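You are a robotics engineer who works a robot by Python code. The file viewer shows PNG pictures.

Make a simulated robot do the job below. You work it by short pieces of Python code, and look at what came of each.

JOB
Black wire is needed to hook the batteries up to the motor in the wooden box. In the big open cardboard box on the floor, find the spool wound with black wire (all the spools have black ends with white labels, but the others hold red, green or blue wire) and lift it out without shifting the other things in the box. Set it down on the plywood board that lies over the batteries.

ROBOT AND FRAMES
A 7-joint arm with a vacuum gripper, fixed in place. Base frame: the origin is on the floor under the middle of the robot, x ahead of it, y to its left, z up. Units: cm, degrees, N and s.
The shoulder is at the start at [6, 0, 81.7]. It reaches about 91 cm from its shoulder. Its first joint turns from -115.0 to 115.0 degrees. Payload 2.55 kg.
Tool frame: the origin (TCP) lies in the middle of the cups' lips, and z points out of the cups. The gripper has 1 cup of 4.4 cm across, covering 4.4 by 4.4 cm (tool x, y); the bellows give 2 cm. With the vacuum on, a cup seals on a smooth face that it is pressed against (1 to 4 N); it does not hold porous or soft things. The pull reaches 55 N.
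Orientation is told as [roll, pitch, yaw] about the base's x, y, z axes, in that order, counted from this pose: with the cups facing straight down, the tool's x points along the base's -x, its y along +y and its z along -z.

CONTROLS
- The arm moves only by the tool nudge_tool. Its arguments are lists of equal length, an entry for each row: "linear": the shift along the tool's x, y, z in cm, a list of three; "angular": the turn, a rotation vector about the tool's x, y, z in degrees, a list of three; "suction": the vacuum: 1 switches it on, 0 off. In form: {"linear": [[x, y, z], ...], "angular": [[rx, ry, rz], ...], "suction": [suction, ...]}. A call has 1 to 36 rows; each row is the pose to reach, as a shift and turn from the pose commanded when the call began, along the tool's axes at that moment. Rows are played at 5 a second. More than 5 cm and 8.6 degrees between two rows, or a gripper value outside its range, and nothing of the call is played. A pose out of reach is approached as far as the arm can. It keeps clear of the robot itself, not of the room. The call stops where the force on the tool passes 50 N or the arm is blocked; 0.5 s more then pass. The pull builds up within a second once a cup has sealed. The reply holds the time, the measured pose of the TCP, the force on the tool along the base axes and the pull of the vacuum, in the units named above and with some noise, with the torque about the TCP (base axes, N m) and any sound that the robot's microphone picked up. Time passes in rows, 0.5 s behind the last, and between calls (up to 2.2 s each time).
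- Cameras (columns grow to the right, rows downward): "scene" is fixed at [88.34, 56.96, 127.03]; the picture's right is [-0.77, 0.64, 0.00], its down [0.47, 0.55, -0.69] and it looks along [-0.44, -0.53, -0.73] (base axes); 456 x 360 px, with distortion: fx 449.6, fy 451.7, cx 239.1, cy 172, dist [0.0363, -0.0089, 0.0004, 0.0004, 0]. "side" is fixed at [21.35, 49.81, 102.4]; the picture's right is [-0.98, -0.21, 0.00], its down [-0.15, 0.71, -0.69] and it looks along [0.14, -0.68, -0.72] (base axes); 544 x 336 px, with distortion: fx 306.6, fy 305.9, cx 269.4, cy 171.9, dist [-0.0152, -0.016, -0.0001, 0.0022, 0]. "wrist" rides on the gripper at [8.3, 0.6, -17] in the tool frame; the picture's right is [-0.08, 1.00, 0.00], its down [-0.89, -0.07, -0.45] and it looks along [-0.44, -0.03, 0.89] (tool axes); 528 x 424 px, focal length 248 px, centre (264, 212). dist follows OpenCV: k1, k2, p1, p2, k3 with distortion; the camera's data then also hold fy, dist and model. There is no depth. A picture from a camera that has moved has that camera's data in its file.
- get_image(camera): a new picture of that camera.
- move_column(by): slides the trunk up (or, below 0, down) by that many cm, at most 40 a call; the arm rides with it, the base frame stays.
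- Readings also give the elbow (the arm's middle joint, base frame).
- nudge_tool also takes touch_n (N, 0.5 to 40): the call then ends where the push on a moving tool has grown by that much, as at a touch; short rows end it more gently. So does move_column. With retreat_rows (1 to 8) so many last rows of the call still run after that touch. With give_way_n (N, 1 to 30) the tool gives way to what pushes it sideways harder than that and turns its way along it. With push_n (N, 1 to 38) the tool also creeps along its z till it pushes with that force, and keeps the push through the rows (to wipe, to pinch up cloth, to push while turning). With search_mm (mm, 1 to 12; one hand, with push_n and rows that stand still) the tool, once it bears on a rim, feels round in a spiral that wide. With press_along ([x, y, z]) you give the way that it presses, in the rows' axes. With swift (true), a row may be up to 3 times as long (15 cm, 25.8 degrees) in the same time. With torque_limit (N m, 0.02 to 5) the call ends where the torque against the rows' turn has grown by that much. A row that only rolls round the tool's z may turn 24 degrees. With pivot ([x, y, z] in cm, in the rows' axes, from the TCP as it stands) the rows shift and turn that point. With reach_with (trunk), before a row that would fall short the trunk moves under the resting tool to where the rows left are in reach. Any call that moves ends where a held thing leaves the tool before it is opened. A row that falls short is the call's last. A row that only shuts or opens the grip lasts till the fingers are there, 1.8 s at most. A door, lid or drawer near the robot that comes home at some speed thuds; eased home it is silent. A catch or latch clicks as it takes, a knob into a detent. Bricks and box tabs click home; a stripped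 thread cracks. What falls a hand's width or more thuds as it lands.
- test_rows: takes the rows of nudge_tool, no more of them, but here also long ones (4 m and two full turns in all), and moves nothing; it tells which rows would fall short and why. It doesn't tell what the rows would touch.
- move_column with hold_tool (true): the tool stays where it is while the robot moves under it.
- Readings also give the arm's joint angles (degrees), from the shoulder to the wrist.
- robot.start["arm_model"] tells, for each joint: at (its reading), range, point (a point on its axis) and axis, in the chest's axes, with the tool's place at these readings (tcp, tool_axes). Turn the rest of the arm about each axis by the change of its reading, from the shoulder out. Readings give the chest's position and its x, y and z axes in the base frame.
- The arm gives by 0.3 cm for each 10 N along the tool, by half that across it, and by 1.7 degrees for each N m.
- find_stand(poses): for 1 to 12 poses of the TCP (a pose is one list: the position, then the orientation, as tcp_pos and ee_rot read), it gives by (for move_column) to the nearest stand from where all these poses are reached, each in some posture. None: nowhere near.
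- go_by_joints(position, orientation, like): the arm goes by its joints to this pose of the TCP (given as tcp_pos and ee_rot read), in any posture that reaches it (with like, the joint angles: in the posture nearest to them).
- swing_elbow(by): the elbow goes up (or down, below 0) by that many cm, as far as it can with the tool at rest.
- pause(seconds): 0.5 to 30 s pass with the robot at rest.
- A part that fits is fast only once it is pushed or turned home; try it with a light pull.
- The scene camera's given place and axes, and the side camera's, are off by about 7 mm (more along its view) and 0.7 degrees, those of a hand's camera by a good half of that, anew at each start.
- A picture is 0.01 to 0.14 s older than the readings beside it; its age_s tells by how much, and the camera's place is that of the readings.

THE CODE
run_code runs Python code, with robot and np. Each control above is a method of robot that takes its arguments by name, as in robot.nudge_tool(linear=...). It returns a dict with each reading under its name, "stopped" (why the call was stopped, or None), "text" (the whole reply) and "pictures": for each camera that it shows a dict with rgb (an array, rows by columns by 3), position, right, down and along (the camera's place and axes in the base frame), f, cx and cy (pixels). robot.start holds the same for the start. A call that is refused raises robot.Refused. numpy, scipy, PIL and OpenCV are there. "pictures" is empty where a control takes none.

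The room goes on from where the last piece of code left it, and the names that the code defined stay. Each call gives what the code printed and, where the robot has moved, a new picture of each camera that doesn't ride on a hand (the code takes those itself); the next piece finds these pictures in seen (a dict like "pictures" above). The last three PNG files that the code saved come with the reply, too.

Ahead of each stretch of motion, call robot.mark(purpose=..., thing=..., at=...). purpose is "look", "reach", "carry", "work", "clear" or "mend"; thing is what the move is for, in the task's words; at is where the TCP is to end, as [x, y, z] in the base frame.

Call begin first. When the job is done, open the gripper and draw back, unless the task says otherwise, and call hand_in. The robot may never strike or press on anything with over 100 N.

Request:
begin()

```text
The code runs in /workdir/runs/start0.
t: 0.0
tcp_pos: [49.94, 17.95, 55.91]
ee_rot: [-0.1, 0.1, 0.0]
force: [0.1, 0.1, 0.2]
ft_torque: [0.04, -0.01, 0.0]
pull: 0.0
joint angles: [-22.1, 31.5, 16.8, 85.8, 0.1, 45.9, 22.0]
elbow: [26.64, 8.41, 103.01]
trunk travel left (down, up): [-36.9, 62.1]
chest position: [0.08, 0.17, 81.66]
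chest axes: [[1.0, 0.0002, -0.001], [-0.0002, 1.0, -0.0018], [0.001, 0.0018, 1.0]]
at 0 s; pictures: scene, side
```

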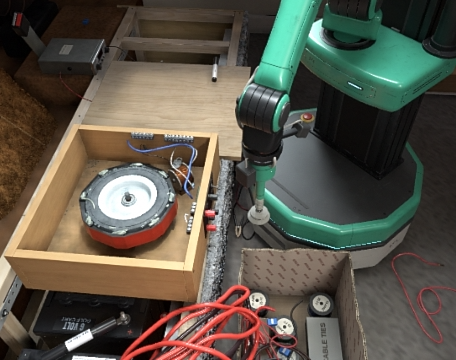

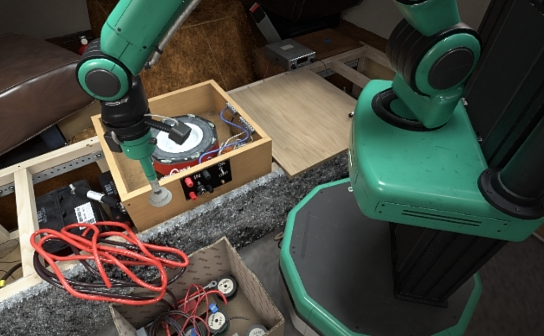

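```python
from PIL import Image
import cv2, json
print(robot.start.keys())
print(robot.start['text'])
print(robot.start['arm_model'])
P={}
for c in ['scene','side','wrist']:
    r=robot.get_image(camera=c)
    p=r['pictures'][c]; P[c]=p
    print(c,{k:v for k,v in p.items() if k!='rgb'})
    im=Image.fromarray(p['rgb']); im.resize((im.width*3,im.height*3),Image.LANCZOS).save(f'{c}0.png')
```

```text
dict_keys(['stopped', 'text', 't', 'tcp_pos', 'ee_rot', 'force', 'ft_torque', 'pull', 'joint angles', 'elbow', 'trunk travel left (down, up)', 'chest position', 'chest axes', 'pictures', 'arm_model'])
t: 0.0
tcp_pos: [49.94, 17.95, 55.91]
ee_rot: [-0.1, 0.1, 0.0]
force: [0.1, 0.1, 0.2]
ft_torque: [0.04, -0.01, 0.0]
pull: 0.0
joint angles: [-22.1, 31.5, 16.8, 85.8, 0.1, 45.9, 22.0]
elbow: [26.64, 8.41, 103.01]
trunk travel left (down, up): [-36.9, 62.1]
chest position: [0.08, 0.17, 81.66]
chest axes: [[1.0, 0.0002, -0.001], [-0.0002, 1.0, -0.0018], [0.001, 0.0018, 1.0]]
{'at': [-22.09, 31.53, 16.78, 85.77, 0.05, 45.89, 22.04], 'range': [[-112.0, 112.0], [-18.0, 155.0], [-26.0, 95.0], [2.0, 147.0], [-164.0, 164.0], [-115.0, 55.0], [-172.0, 172.0]], 'point': [[5.93, -0.13, -9.97], [5.92, -0.14, 0.03], [13.5, 2.92, 13.41], [26.55, 8.2, 21.2], [35.6, 11.88, 16.74], [49.93, 17.72, 1.8], [49.93, 17.74, -5.2]], 'axis': [[0.001, 0.0018, -1.0], [-0.3761, 0.9266, 0.0013], [-0.3761, 0.9266, 0.0013], [-0.3761, 0.9266, 0.0013], [0.6662, 0.2714, -0.6946], [-0.3755, 0.9268, 0.0019], [0.0011, 0.0025, -1.0]], 'slides': [False, False, False, False, False, False, False], 'tcp': [49.96, 17.79, -25.5], 'tool_axes': [[-1.0, -0.0002, -0.0011], [-0.0002, 1.0, 0.0025], [0.0011, 0.0025, -1.0]]}
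scene {'position': array([ 88.34,  56.96, 127.03]), 'right': array([-0.7651,  0.6439,  0.    ]), 'down': array([ 0.4669,  0.5549, -0.6886]), 'along': array([-0.4433, -0.5269, -0.7252]), 'f': 449.6, 'cx': 239.1, 'cy': 172.0, 'fy': 451.7, 'dist': array([ 0.0363, -0.0089,  0.0004,  0.0004,  0.    ]), 'model': 'radial', 'age_s': 0.032}
side {'position': array([ 21.35,  49.81, 102.4 ]), 'right': array([-0.9782, -0.2079,  0.    ]), 'down': array([-0.1504,  0.7075, -0.6905]), 'along': array([ 0.1435, -0.6754, -0.7233]), 'f': 306.6, 'cx': 269.4, 'cy': 171.9, 'fy': 305.9, 'dist': array([-0.0152, -0.016 , -0.0001,  0.0022,  0.    ]), 'model': 'radial', 'age_s': 0.051}
wrist {'position': array([41.78, 18.68, 72.98]), 'right': array([ 7.79e-02,  9.97e-01, -8.00e-04]), 'down': array([ 0.8929, -0.0693,  0.445 ]), 'along': array([ 0.4436, -0.0353, -0.8955]), 'f': 247.5, 'cx': 264.0, 'cy': 212.0, 'age_s': 0.021}
at 0 s; pictures: scene0.png, side0.png, wrist0.png
```

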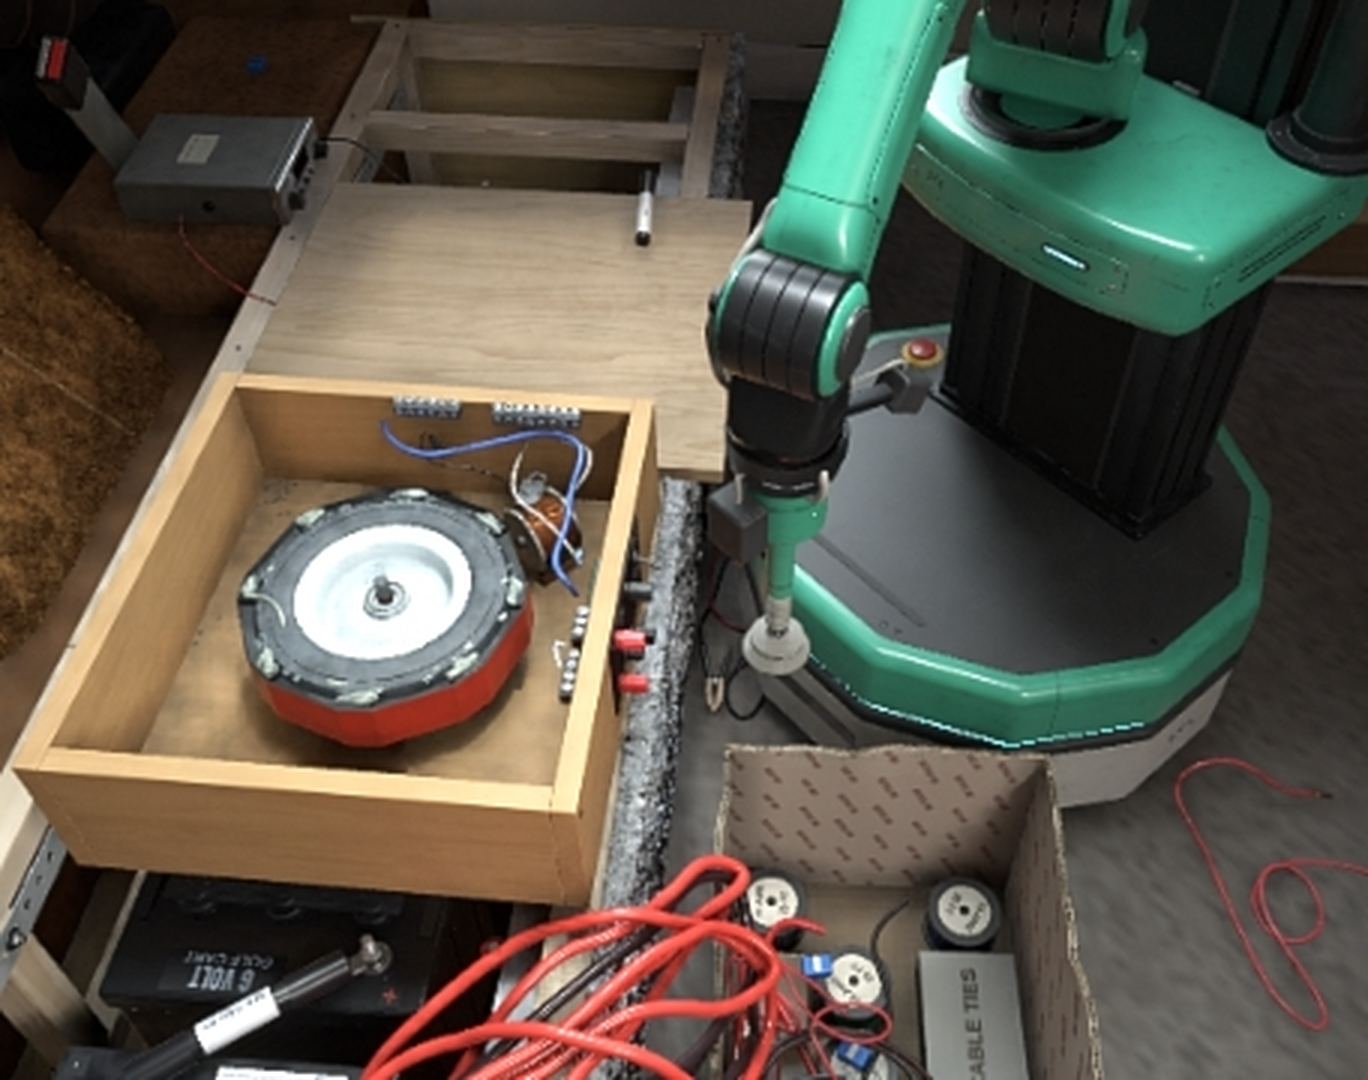

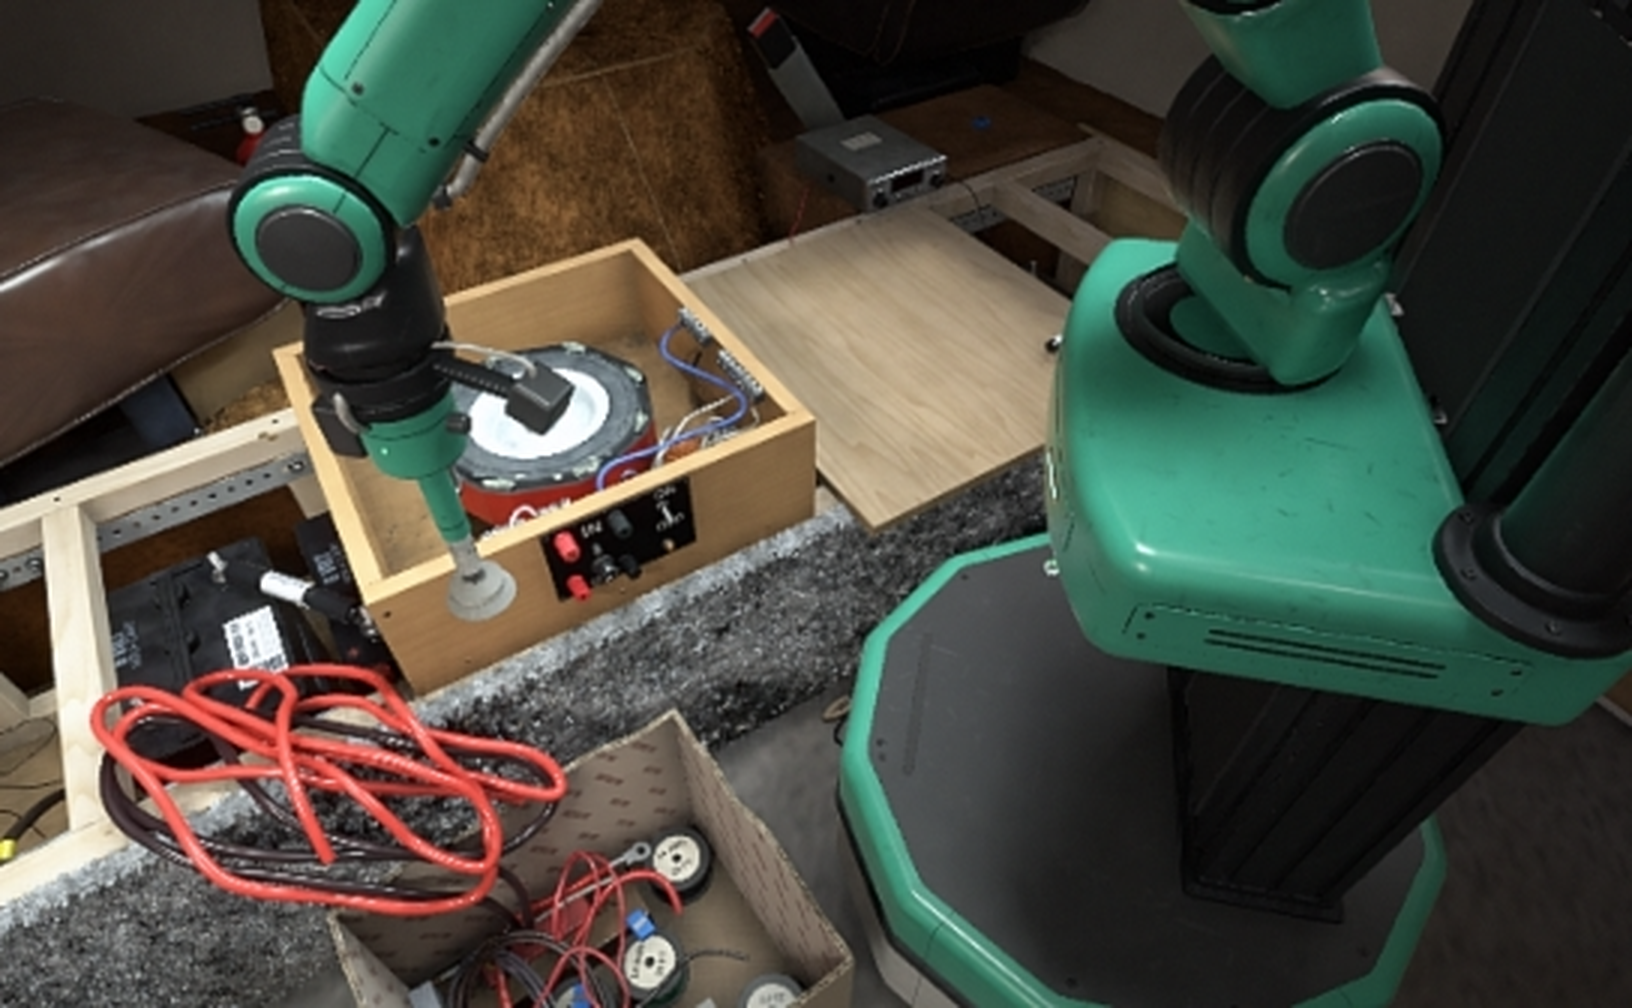

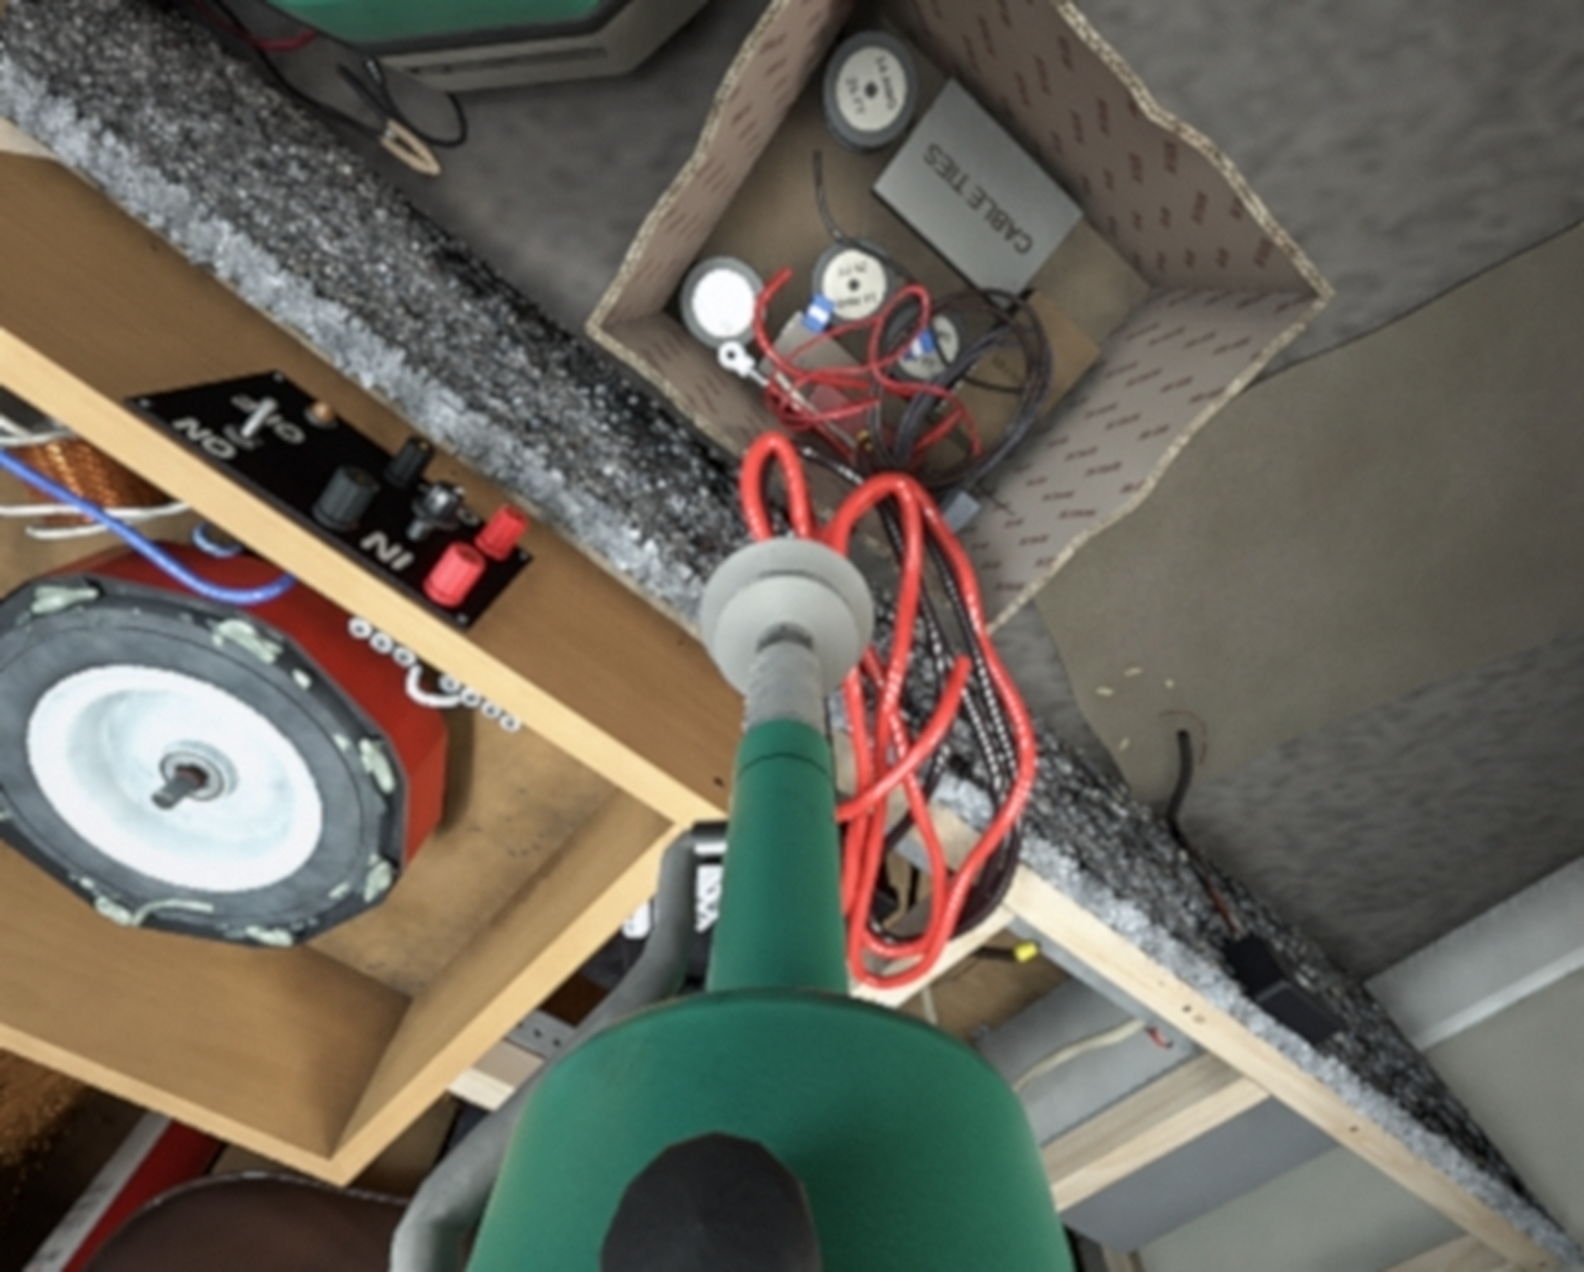

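```python
def avg(c,n=12):
    a=[];
    for i in range(n):
        p=robot.get_image(camera=c)['pictures'][c]; a.append(p['rgb'].astype(float))
    q=dict(p); q['rgb']=np.mean(a,0); return q
def crop(p,box,s,name,g=1.0):
    a=p['rgb'][box[1]:box[3],box[0]:box[2]].astype(np.float32)
    a=255*(a/255)**g
    a=cv2.resize(a,None,fx=s,fy=s,interpolation=cv2.INTER_CUBIC)
    Image.fromarray(np.clip(a,0,255).astype(np.uint8)).save(name)
A={c:avg(c) for c in ['scene','side','wrist']}
crop(A['scene'],(230,270,360,360),10,'a.png',0.6)
crop(A['side'],(160,260,290,336),10,'b.png',0.6)
crop(A['wrist'],(210,0,380,170),8,'c.png',0.7)
```

```text
at 0 s; pictures: a.png, b.png, c.png
```

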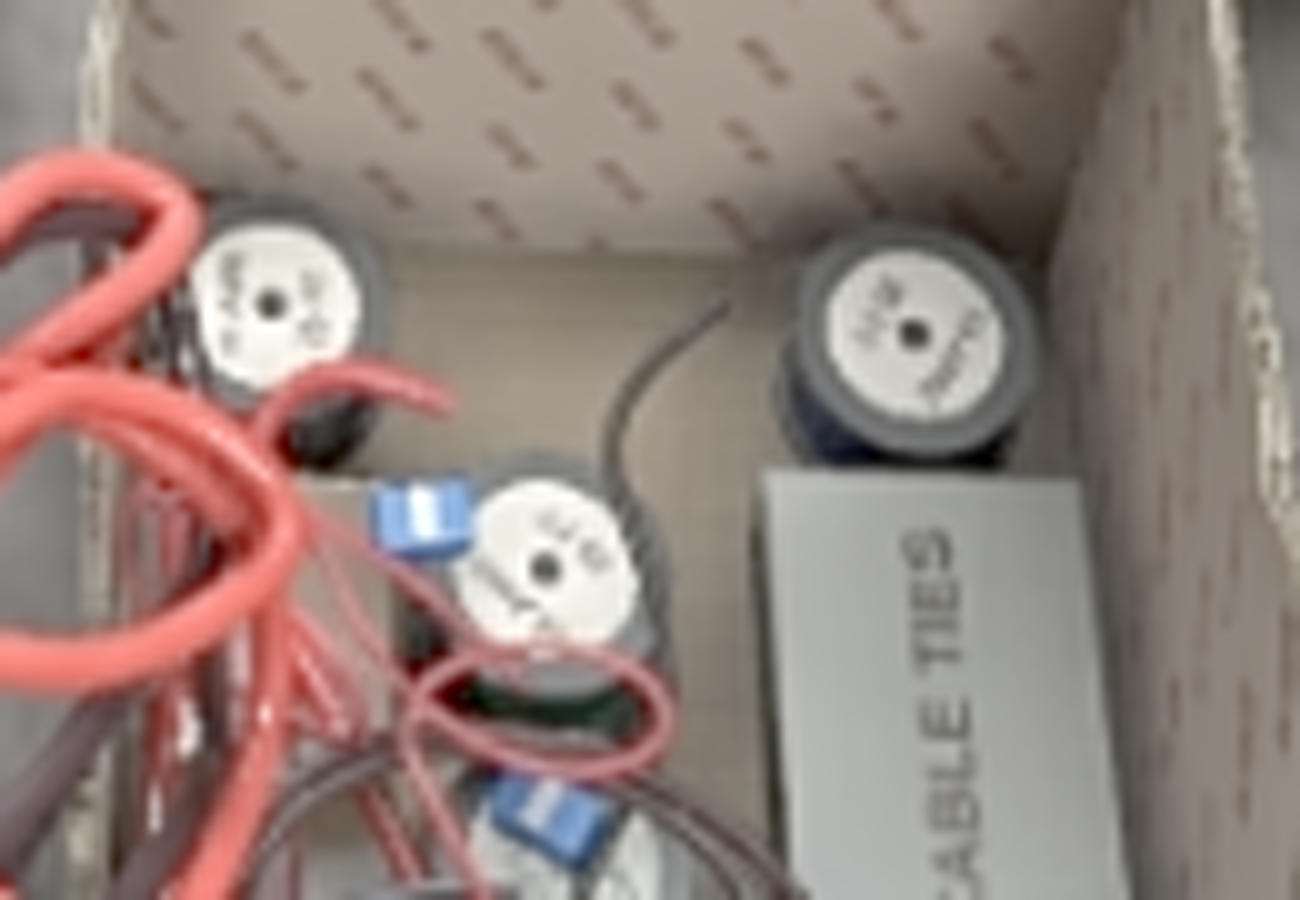

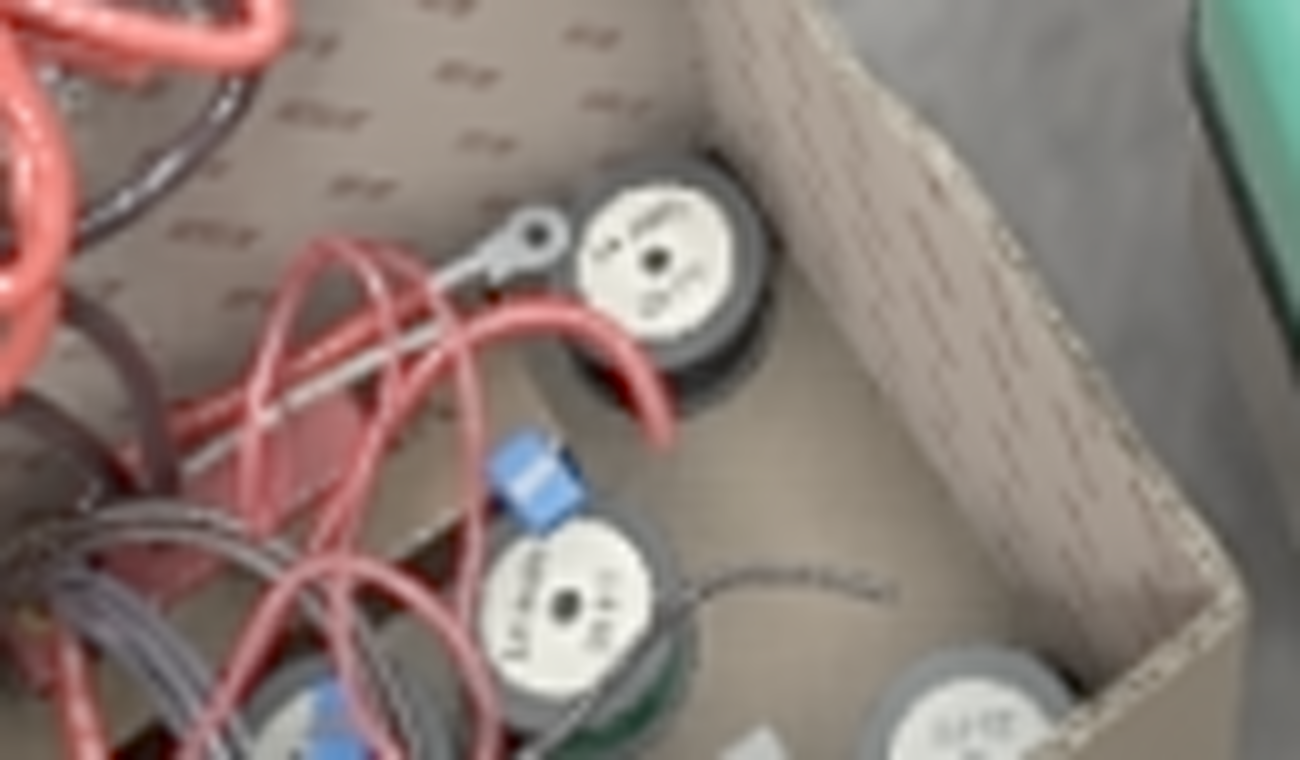

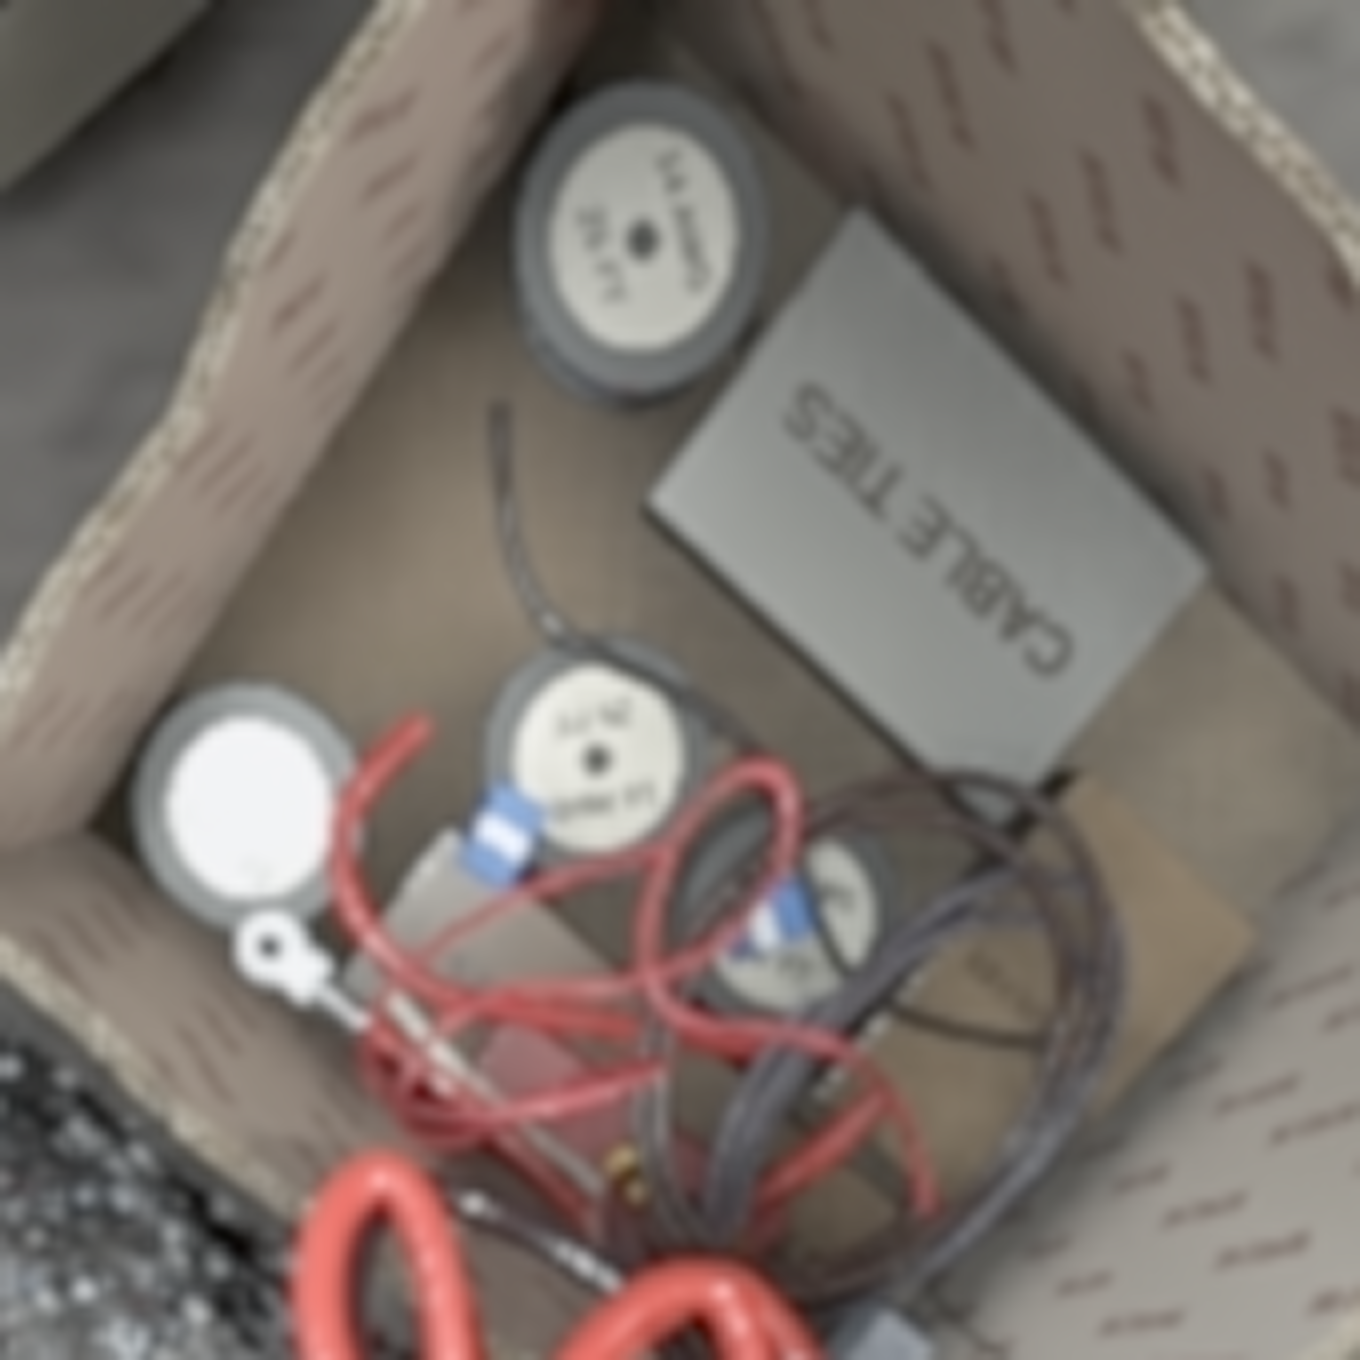

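```python
def ray(p,u,v):
    K=np.array([[p['f'],0,p['cx']],[0,p.get('fy',p['f']),p['cy']],[0,0,1.]])
    d=p.get('dist',np.zeros(5))
    x,y=cv2.undistortPoints(np.array([[[u,v]]],float),K,np.array(d,float))[0,0]
    r=x*p['right']+y*p['down']+p['along']; return np.array(p['position'],float),r/np.linalg.norm(r)
def proj(p,X):
    X=np.atleast_2d(np.array(X,float))-p['position']
    c=np.stack([X@p['right'],X@p['down'],X@p['along']],1)
    K=np.array([[p['f'],0,p['cx']],[0,p.get('fy',p['f']),p['cy']],[0,0,1.]])
    return cv2.projectPoints(c,np.zeros(3),np.zeros(3),K,np.array(p.get('dist',np.zeros(5)),float))[0][:,0]
def tri(obs):
    M=np.zeros((3,3));b=np.zeros(3)
    for p,u,v in obs:
        o,d=ray(p,u,v);Q=np.eye(3)-np.outer(d,d);M+=Q;b+=Q@o
    X=np.linalg.solve(M,b)
    return X.round(2),[ (proj(p,X)[0]-[u,v]).round(1).tolist() for p,u,v in obs]
def onz(p,u,v,z):
    o,d=ray(p,u,v);return (o+d*(z-o[2])/d[2]).round(2)
S,D,W=A['scene'],A['side'],A['wrist']
sa=lambda x,y:(S,230+x/10-.5,270+y/10-.5)
sb=lambda x,y:(D,160+x/10-.5,260+y/10-.5)
sc=lambda x,y:(W,210+x/8-.5,y/8-.5)
s3=lambda p,x,y:(p,x/3-.5,y/3-.5)
pts={
'A':[sa(271,303),sb(656,260),sc(250,808)],
'B':[sa(546,568),sb(566,606),sc(597,759)],
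'C':[sa(914,334),sc(643,240)],
'redtip':[sa(452,405),sb(665,445),sc(425,720)],
'blueconn':[sa(424,515),sb(535,478),sc(503,836)],
'ring':[sb(537,235),sc(269,946)],
'boxc1':[s3(S,727,748),s3(D,675,711),s3(W,592,327)],
'boxc2':[s3(S,1048,757),s3(D,851,958)],
'boxc4':[s3(D,330,918),s3(W,985,635)],
'ties':[sa(765,475),sc(648,500),sb(768,728)],
'wb_near':[s3(S,575,815),s3(D,365,600)],
'wb2':[s3(S,655,402),s3(D,815,418)],
'wb3':[s3(S,222,373),s3(D,637,238)],
'wb4':[s3(S,14,767),s3(D,273,350),s3(W,340,1185)],
'tcp':[s3(S,776,648),s3(D,481,593)],
'loop':[s3(S,742,872),s3(D,560,785),s3(W,770,440)],
'pen':[s3(S,643,240),s3(D,1052,345)],
'plyfar':[s3(S,338,183),s3(D,915,203)],
}
for k,o in pts.items(): print(k,*tri(o))
for nm,p,x,y in [('A',)+sa(320,440),('A',)+sb(720,360),('A',)+sb(745,320),('B',)+sa(540,712),('B',)+sb(630,725),('C',)+sa(820,435)]:
    print(nm,p['rgb'][round(y),round(x)].round())
```

```text
A [43.8  12.52  7.25] [[1.5, 1.3], [-0.3, -0.9], [-1.2, 0.0]]
B [43.24 23.16  7.26] [[1.2, 1.1], [-0.3, -1.0], [-0.8, -0.2]]
C [30.98 24.94  8.65] [[0.2, -0.0], [-0.2, 0.3]]
redtip [41.83 18.02  7.06] [[1.4, 1.1], [-0.3, -0.8], [-1.2, -0.0]]
blueconn [45.1  20.17  8.19] [[1.2, 1.0], [-0.3, -0.8], [-0.9, -0.1]]
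ring [47.67 12.89  7.31] [[-0.3, 0.1], [-0.2, -0.4]]
boxc1 [43.97  6.11 25.87] [[1.8, 1.4], [-0.4, -0.4], [-2.8, 0.6]]
boxc2 [23.32 24.82 26.35] [[0.6, 0.8], [0.2, -1.2]]
boxc4 [66.62 30.69 24.35] [[-0.5, -0.1], [-0.1, -0.5]]
ties [36.56 25.01  6.85] [[0.9, 1.1], [-0.5, -0.8], [-0.3, -1.1]]
wb_near [64.49 13.49 46.52] [[0.1, 0.3], [0.1, -0.3]]
wb2 [ 34.62 -15.57  46.55] [[0.3, 1.3], [0.4, -1.2]]
wb3 [ 62.3  -43.95  46.46] [[0.4, 1.5], [0.3, -1.1]]
wb4 [ 91.98 -14.67  46.19] [[0.7, 1.7], [0.1, -0.2], [-1.8, 1.2]]
tcp [49.93 17.4  56.25] [[0.7, 1.4], [0.5, -1.5]]
loop [51.2  16.24 26.97] [[1.2, 0.6], [0.1, -0.2], [-1.2, 1.1]]
pen [ 11.56 -47.68  35.96] [[0.2, 1.6], [0.6, -1.4]]
plyfar [ 32.65 -80.23  35.94] [[0.3, 1.9], [0.6, -1.4]]
A [16. 13. 12.]
A [10. 10.  8.]
A [24. 23. 21.]
B [5. 9. 4.]
B [16. 30. 22.]
C [ 9. 11. 19.]
at 0 s; pictures: none, as the robot has not moved
```

```python
def overlay(p,box,s,name,lines,g=0.7):
    a=p['rgb'][box[1]:box[3],box[0]:box[2]].astype(np.float32)
    a=255*(a/255)**g
    a=np.ascontiguousarray(np.clip(cv2.resize(a,None,fx=s,fy=s,interpolation=cv2.INTER_CUBIC),0,255).astype(np.uint8))
    for L,col,txt in lines:
        uv=(proj(p,L)+.5-box[:2])*s
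        cv2.polylines(a,[uv.round().astype(np.int32)],False,col,1,cv2.LINE_AA)
        if txt: cv2.putText(a,txt,tuple(int(t) for t in uv[-1]),0,0.5,col,1,cv2.LINE_AA)
    Image.fromarray(a).save(name)
T0=np.array(robot.start['tcp_pos'])
def grid(p):
    v=T0-p['position']; v[2]=0; v/=np.linalg.norm(v); n=np.array([v[1],-v[0],0])
    L=[]
    for h in range(0,36,3): L.append(([T0+[0,0,h]-6*n,T0+[0,0,h]+6*n],(255,255,0),str(h)))
    for r in [-6,-4,-2,0,2,4,6]: L.append(([T0+[0,0,33]+r*n,T0+r*n],(255,0,255),str(r)))
    print(n)
    return L
overlay(S,(215,70,325,235),8,'a.png',grid(S))
overlay(D,(60,30,210,215),7,'b.png',grid(D))
crop(D,(60,30,210,215),7,'c.png',0.55)
```

```text
[-0.71265674  0.70151292  0.        ]
[-0.74426908 -0.66787988  0.        ]
at 0 s; pictures: a.png, b.png, c.png
```

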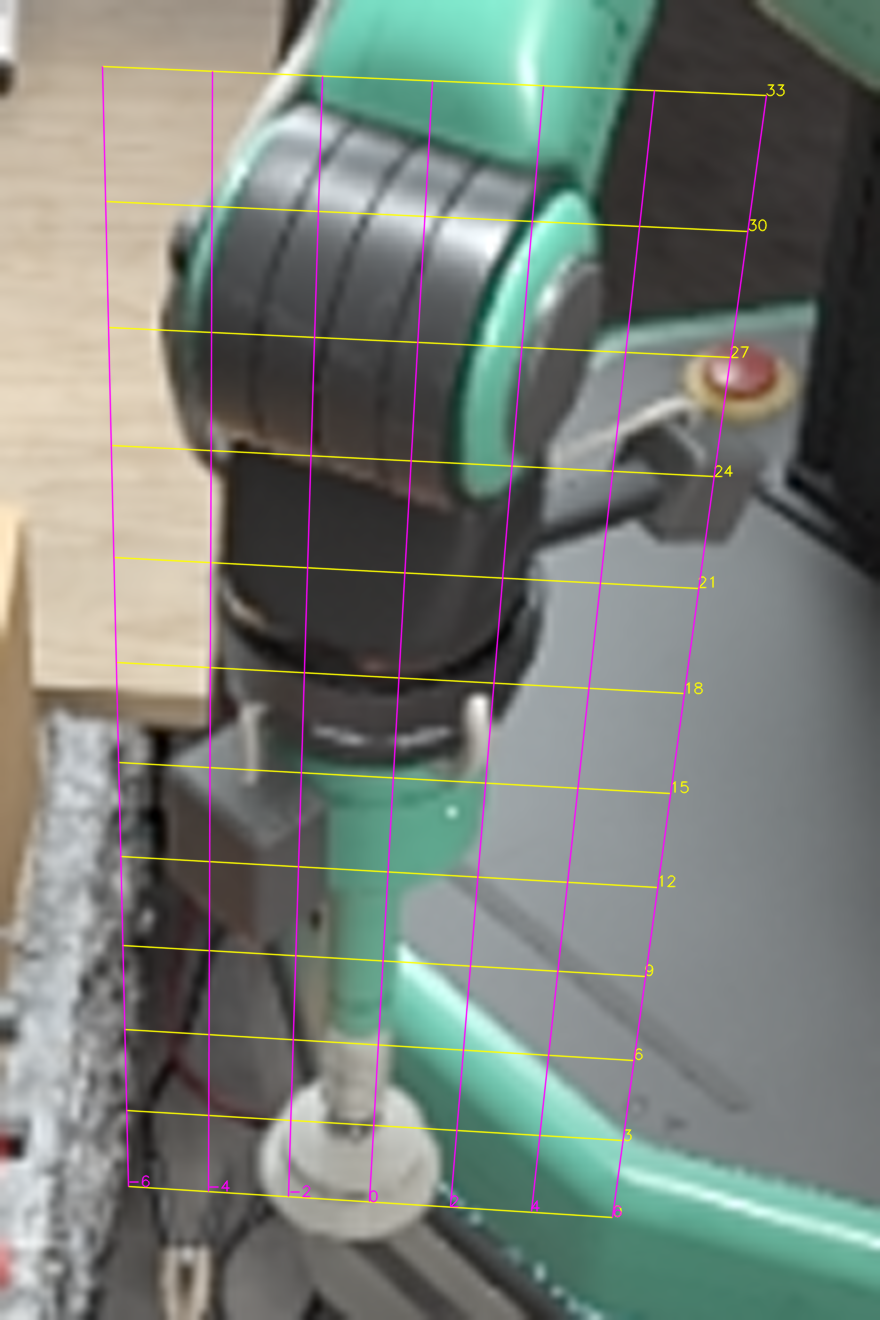

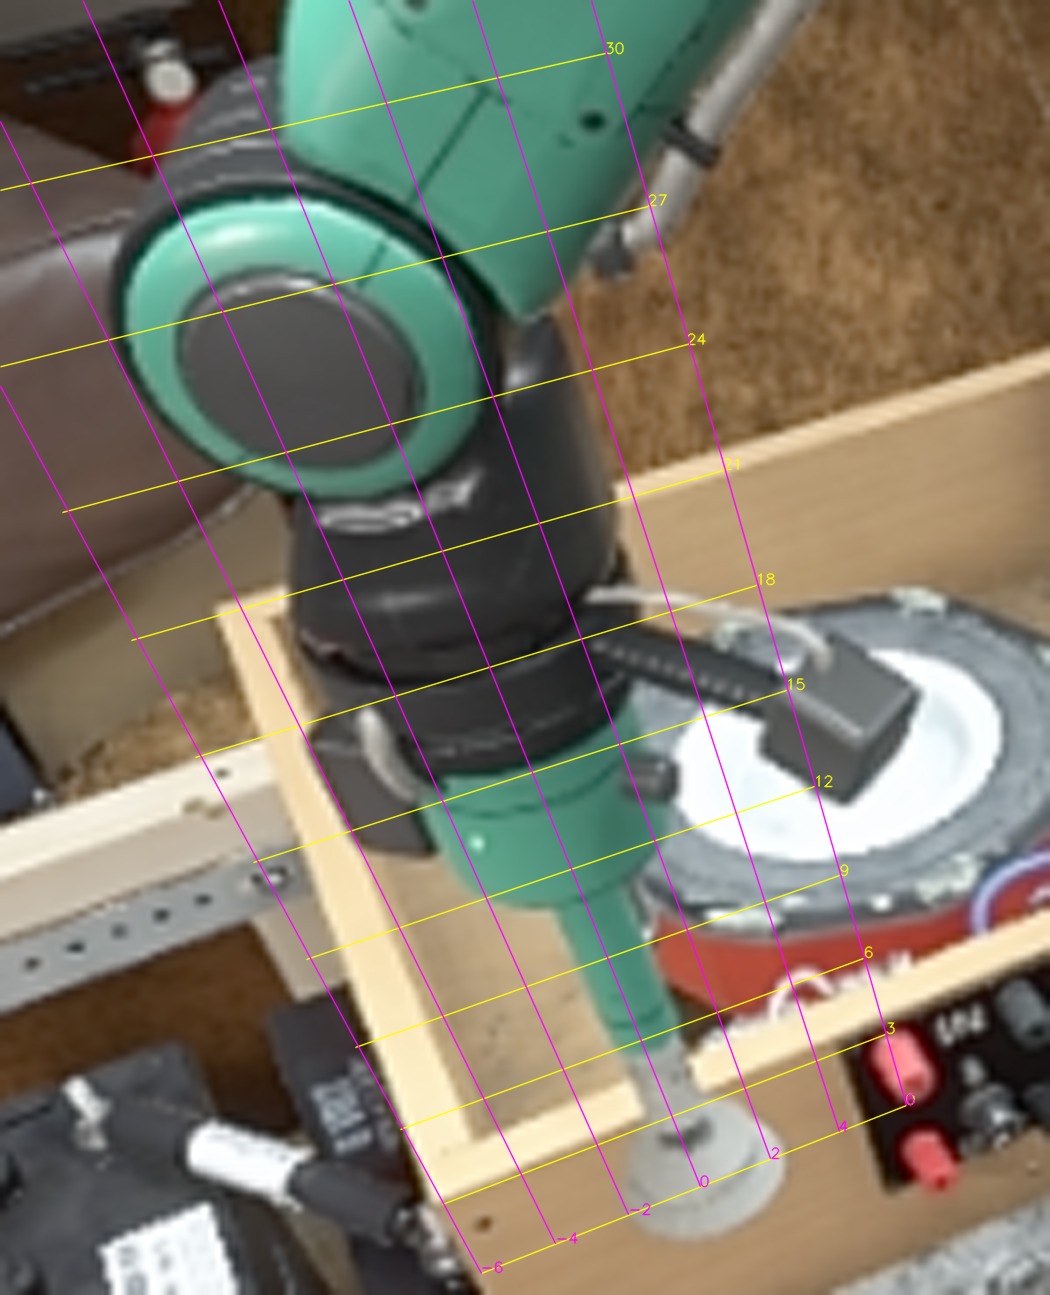

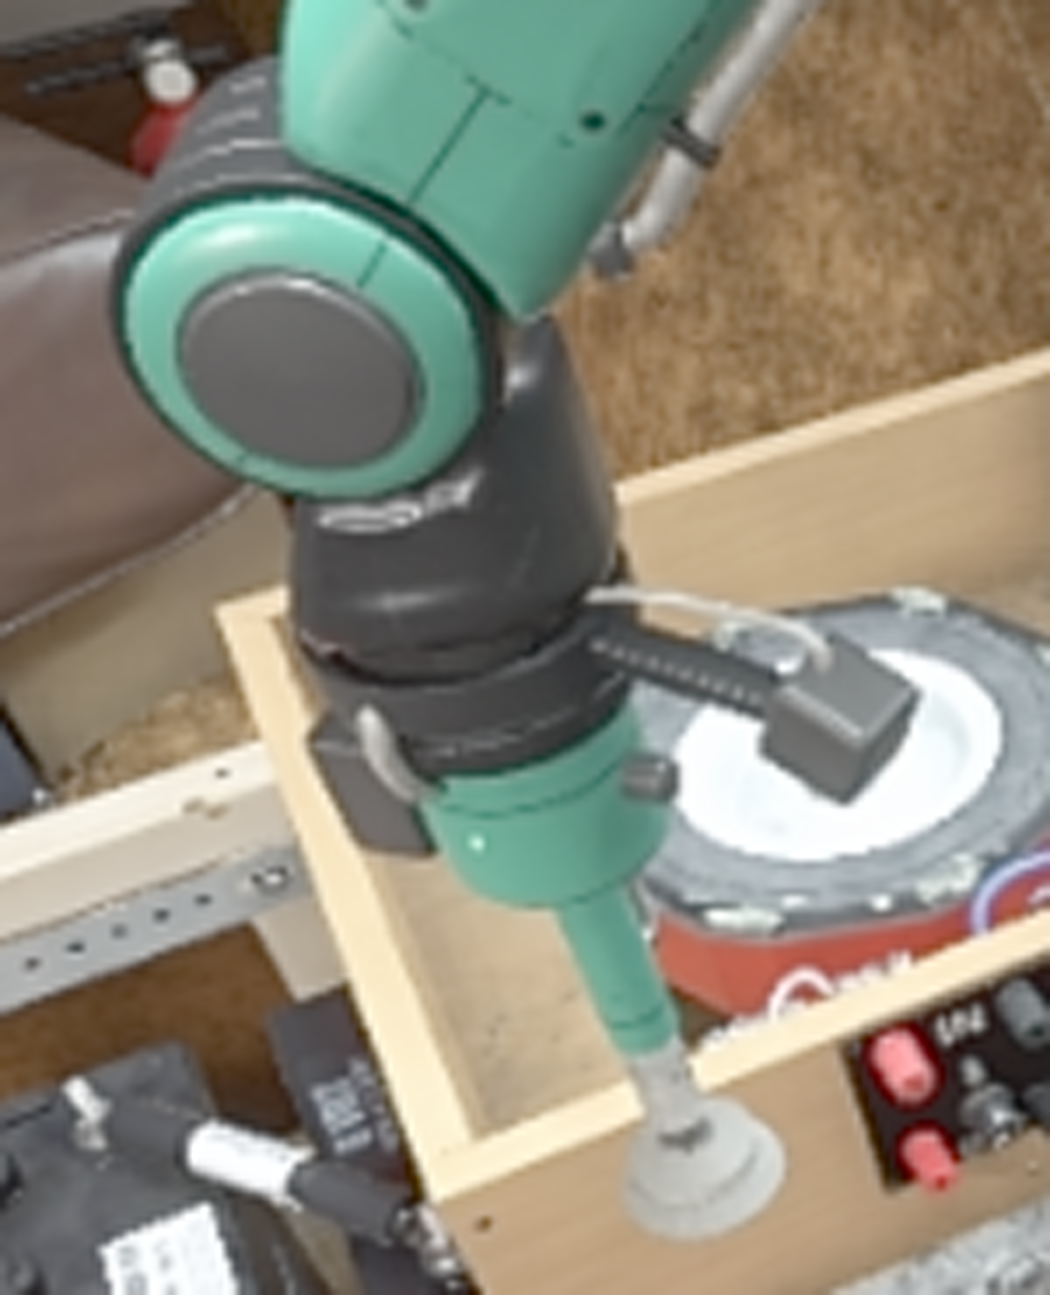

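```python
from scipy.spatial.transform import Rotation as Ro, Slerp
R0=np.diag([-1.,1,-1])
def Rof(rpy): return Ro.from_euler('xyz',rpy,degrees=True).as_matrix()@R0
def rpyof(R): return Ro.from_matrix(R@R0.T).as_euler('xyz',degrees=True)
def boxlines(c,x0,x1,y0,y1,z0,z1):
    L=[]
    for z in (z0,z1): L.append(([c+[x0,y0,z],c+[x1,y0,z],c+[x1,y1,z],c+[x0,y1,z],c+[x0,y0,z]],(255,255,0),''))
    for x in (x0,x1):
        for y in (y0,y1): L.append(([c+[x,y,z0],c+[x,y,z1]],(255,255,0),''))
    return L
def circ(c,r,col=(255,0,255)):
    t=np.linspace(0,2*np.pi,50); return (np.array(c)+np.stack([r*np.cos(t),r*np.sin(t),0*t],1),col,'')
def shifted(p,du,dv):
    q=dict(p);q['cx']=p['cx']+du;q['cy']=p['cy']+dv;return q
L=boxlines(T0,2.6,4.8,-1.6,1.6,12.5,16.5)+[circ(T0,2.2),circ(T0+[0,0,12.5],2.8),circ(T0+[0,0,18],3.3),circ(T0+[0,0,21],3.5)]
overlay(shifted(S,-2.5,-4),(225,135,295,235),12,'a.png',L,0.55)
overlay(shifted(D,1,-1),(90,105,180,215),11,'b.png',L,0.55)
print(robot.find_stand(poses=[[43.8,12.5,6,0,0,-90]])['text'])
print(robot.find_stand(poses=[[43.8,12.5,6,0,0,-90],[43,14,58,0,0,-90],[30,-42,58,0,0,-140],[30,-42,42,0,0,-140]])['text'])
for nm,o in [('plyA',s3(S,338,183)),('plyB',s3(S,751,203)),('plyC',s3(D,873,527)),('plyD',s3(S,243,373)),('pen2',s3(S,648,175))]: print(nm,onz(*o,35.5))
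```

```text
by: -20.0
by: None
plyA [ 31.87 -82.05  35.5 ]
plyB [ -3.84 -46.62  35.5 ]
plyC [ 28.18 -12.65  35.5 ]
plyD [ 56.88 -57.03  35.5 ]
pen2 [  1.88 -59.32  35.5 ]
at 0 s; pictures: scene, side, a.png, b.png
```

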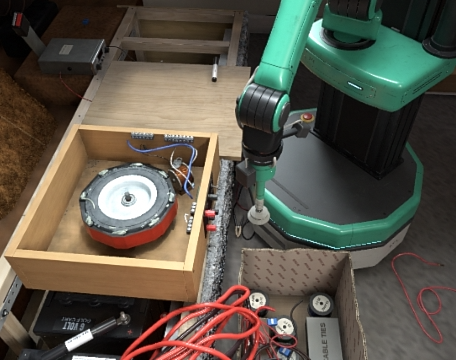

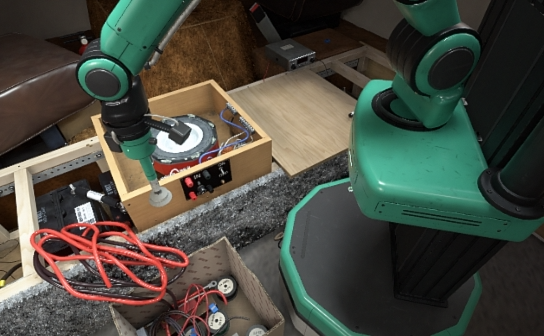

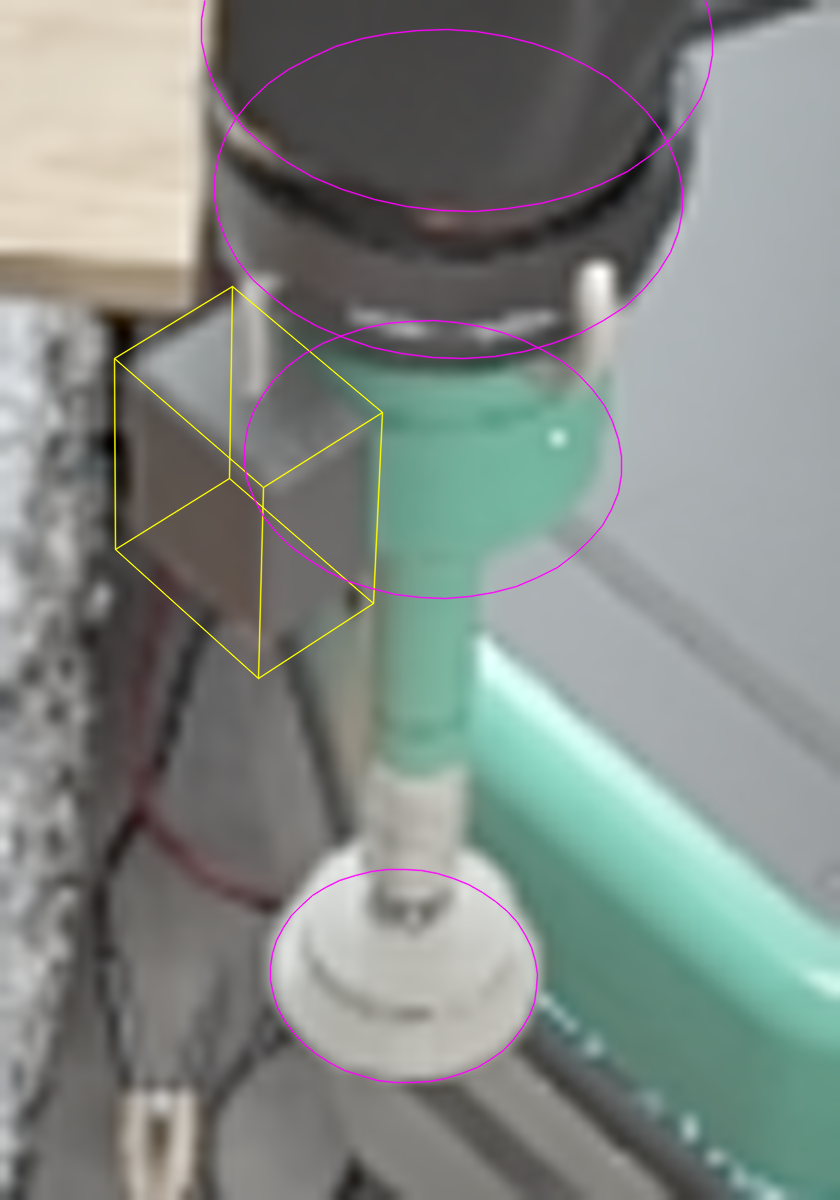

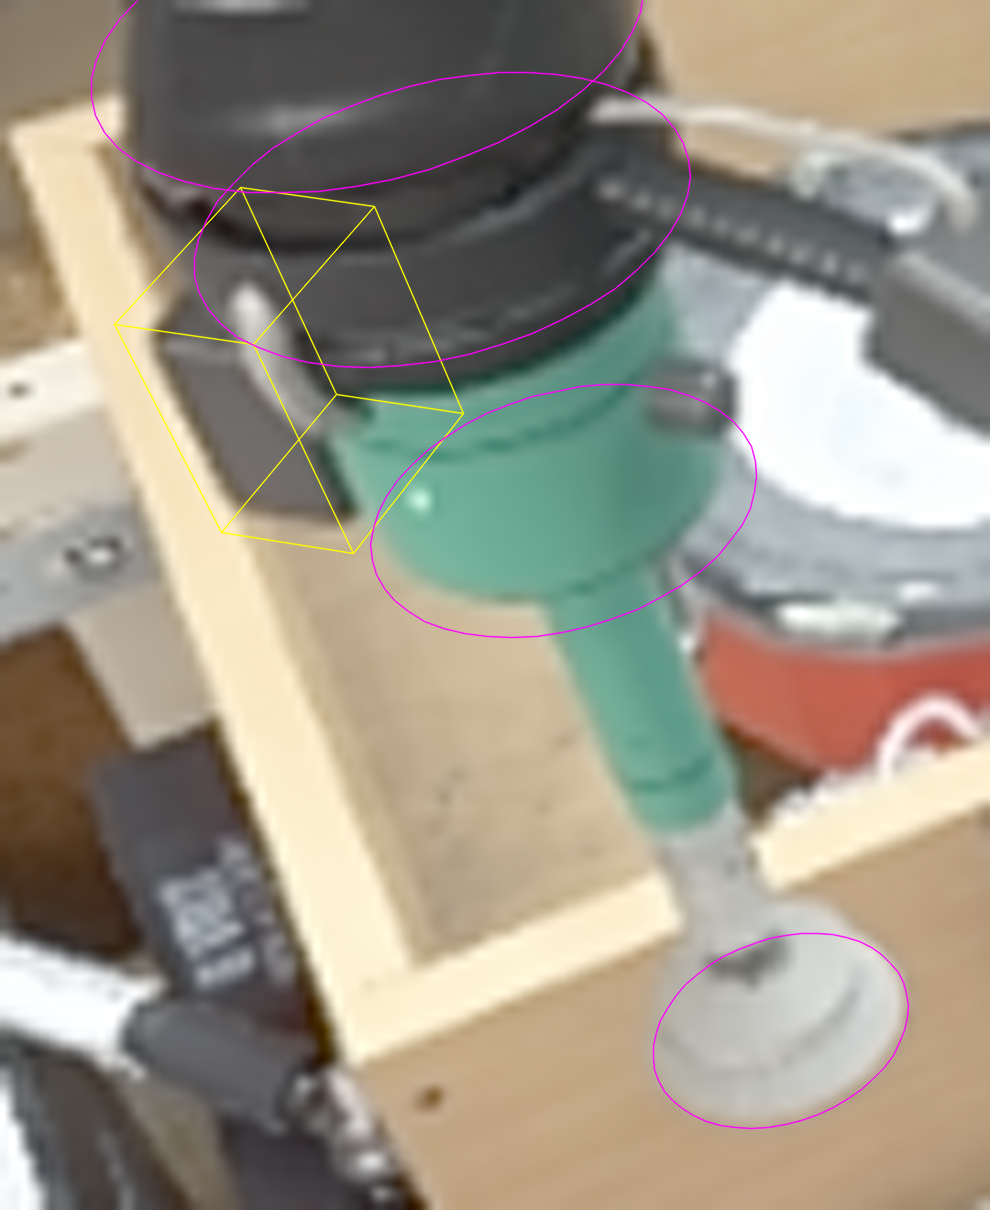

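```python
cmd={'p':np.array([49.94,17.95,55.91]),'R':Rof([0,0,0])}
def rows_of(ps,Rs,suc):
    lin=[(cmd['R'].T@(p-cmd['p'])).tolist() for p in ps]
    ang=[Ro.from_matrix(cmd['R'].T@R).as_rotvec(degrees=True).tolist() for R in Rs]
    return dict(linear=lin,angular=ang,suction=list(suc) if hasattr(suc,'__len__') else [suc]*len(ps))
def ease(n):
    t=np.arange(1,n+1)/n; return 0.5*t+0.5*(3*t*t-2*t**3)
def line(p,R,n):
    p=np.array(p,float); R=cmd['R'] if R is None else R
    s=ease(n); sl=Slerp([0,1],Ro.from_matrix([cmd['R'],R]))
    return [cmd['p']+(p-cmd['p'])*k for k in s],list(sl(np.clip(s,0,1)).as_matrix())
def play(ps,Rs,suc,**kw):
    r=robot.nudge_tool(**rows_of(ps,Rs,suc),**kw)
    if r['stopped'] is None: cmd['p']=np.array(ps[-1]);cmd['R']=Rs[-1]
    else: cmd['p']=np.array(r['tcp_pos']);cmd['R']=Rof(r['ee_rot'])
    print(r['text']);return r
Rg=Ro.from_euler('x',-4,degrees=True).as_matrix()@Rof([0,0,-88])
ps,Rs=line([43.7,15.5,51],Rg,14)
t=robot.test_rows(**rows_of(ps,Rs,0));print(t['text'])
robot.mark(purpose='reach',thing='spool wound with black wire',at=[43.8,12.8,7.2])
r=play(ps,Rs,0)
W1=avg('wrist',6)
crop(W1,(0,0,528,424),3,'a.png',0.8)
```

```text
every row is in reach
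t: 3.5
tcp_pos: [43.83, 15.54, 50.92]
ee_rot: [-0.3, -4.1, -88.0]
force: [0.0, -1.3, 0.6]
ft_torque: [0.01, 0.01, 0.0]
pull: 0.1
joint angles: [-24.6, 26.1, 24.7, 96.2, -6.4, 35.0, 118.0]
elbow: [25.41, 8.8, 102.84]
joints allow a turn about the tool's z of: [50.0, -290.0]
trunk travel left (down, up): [-36.9, 62.1]
chest position: [0.07, 0.17, 81.66]
chest axes: [[1.0, 0.0, -0.0008], [0.0, 1.0, -0.0017], [0.0008, 0.0017, 1.0]]
at 3 s; pictures: scene, side, a.png
```

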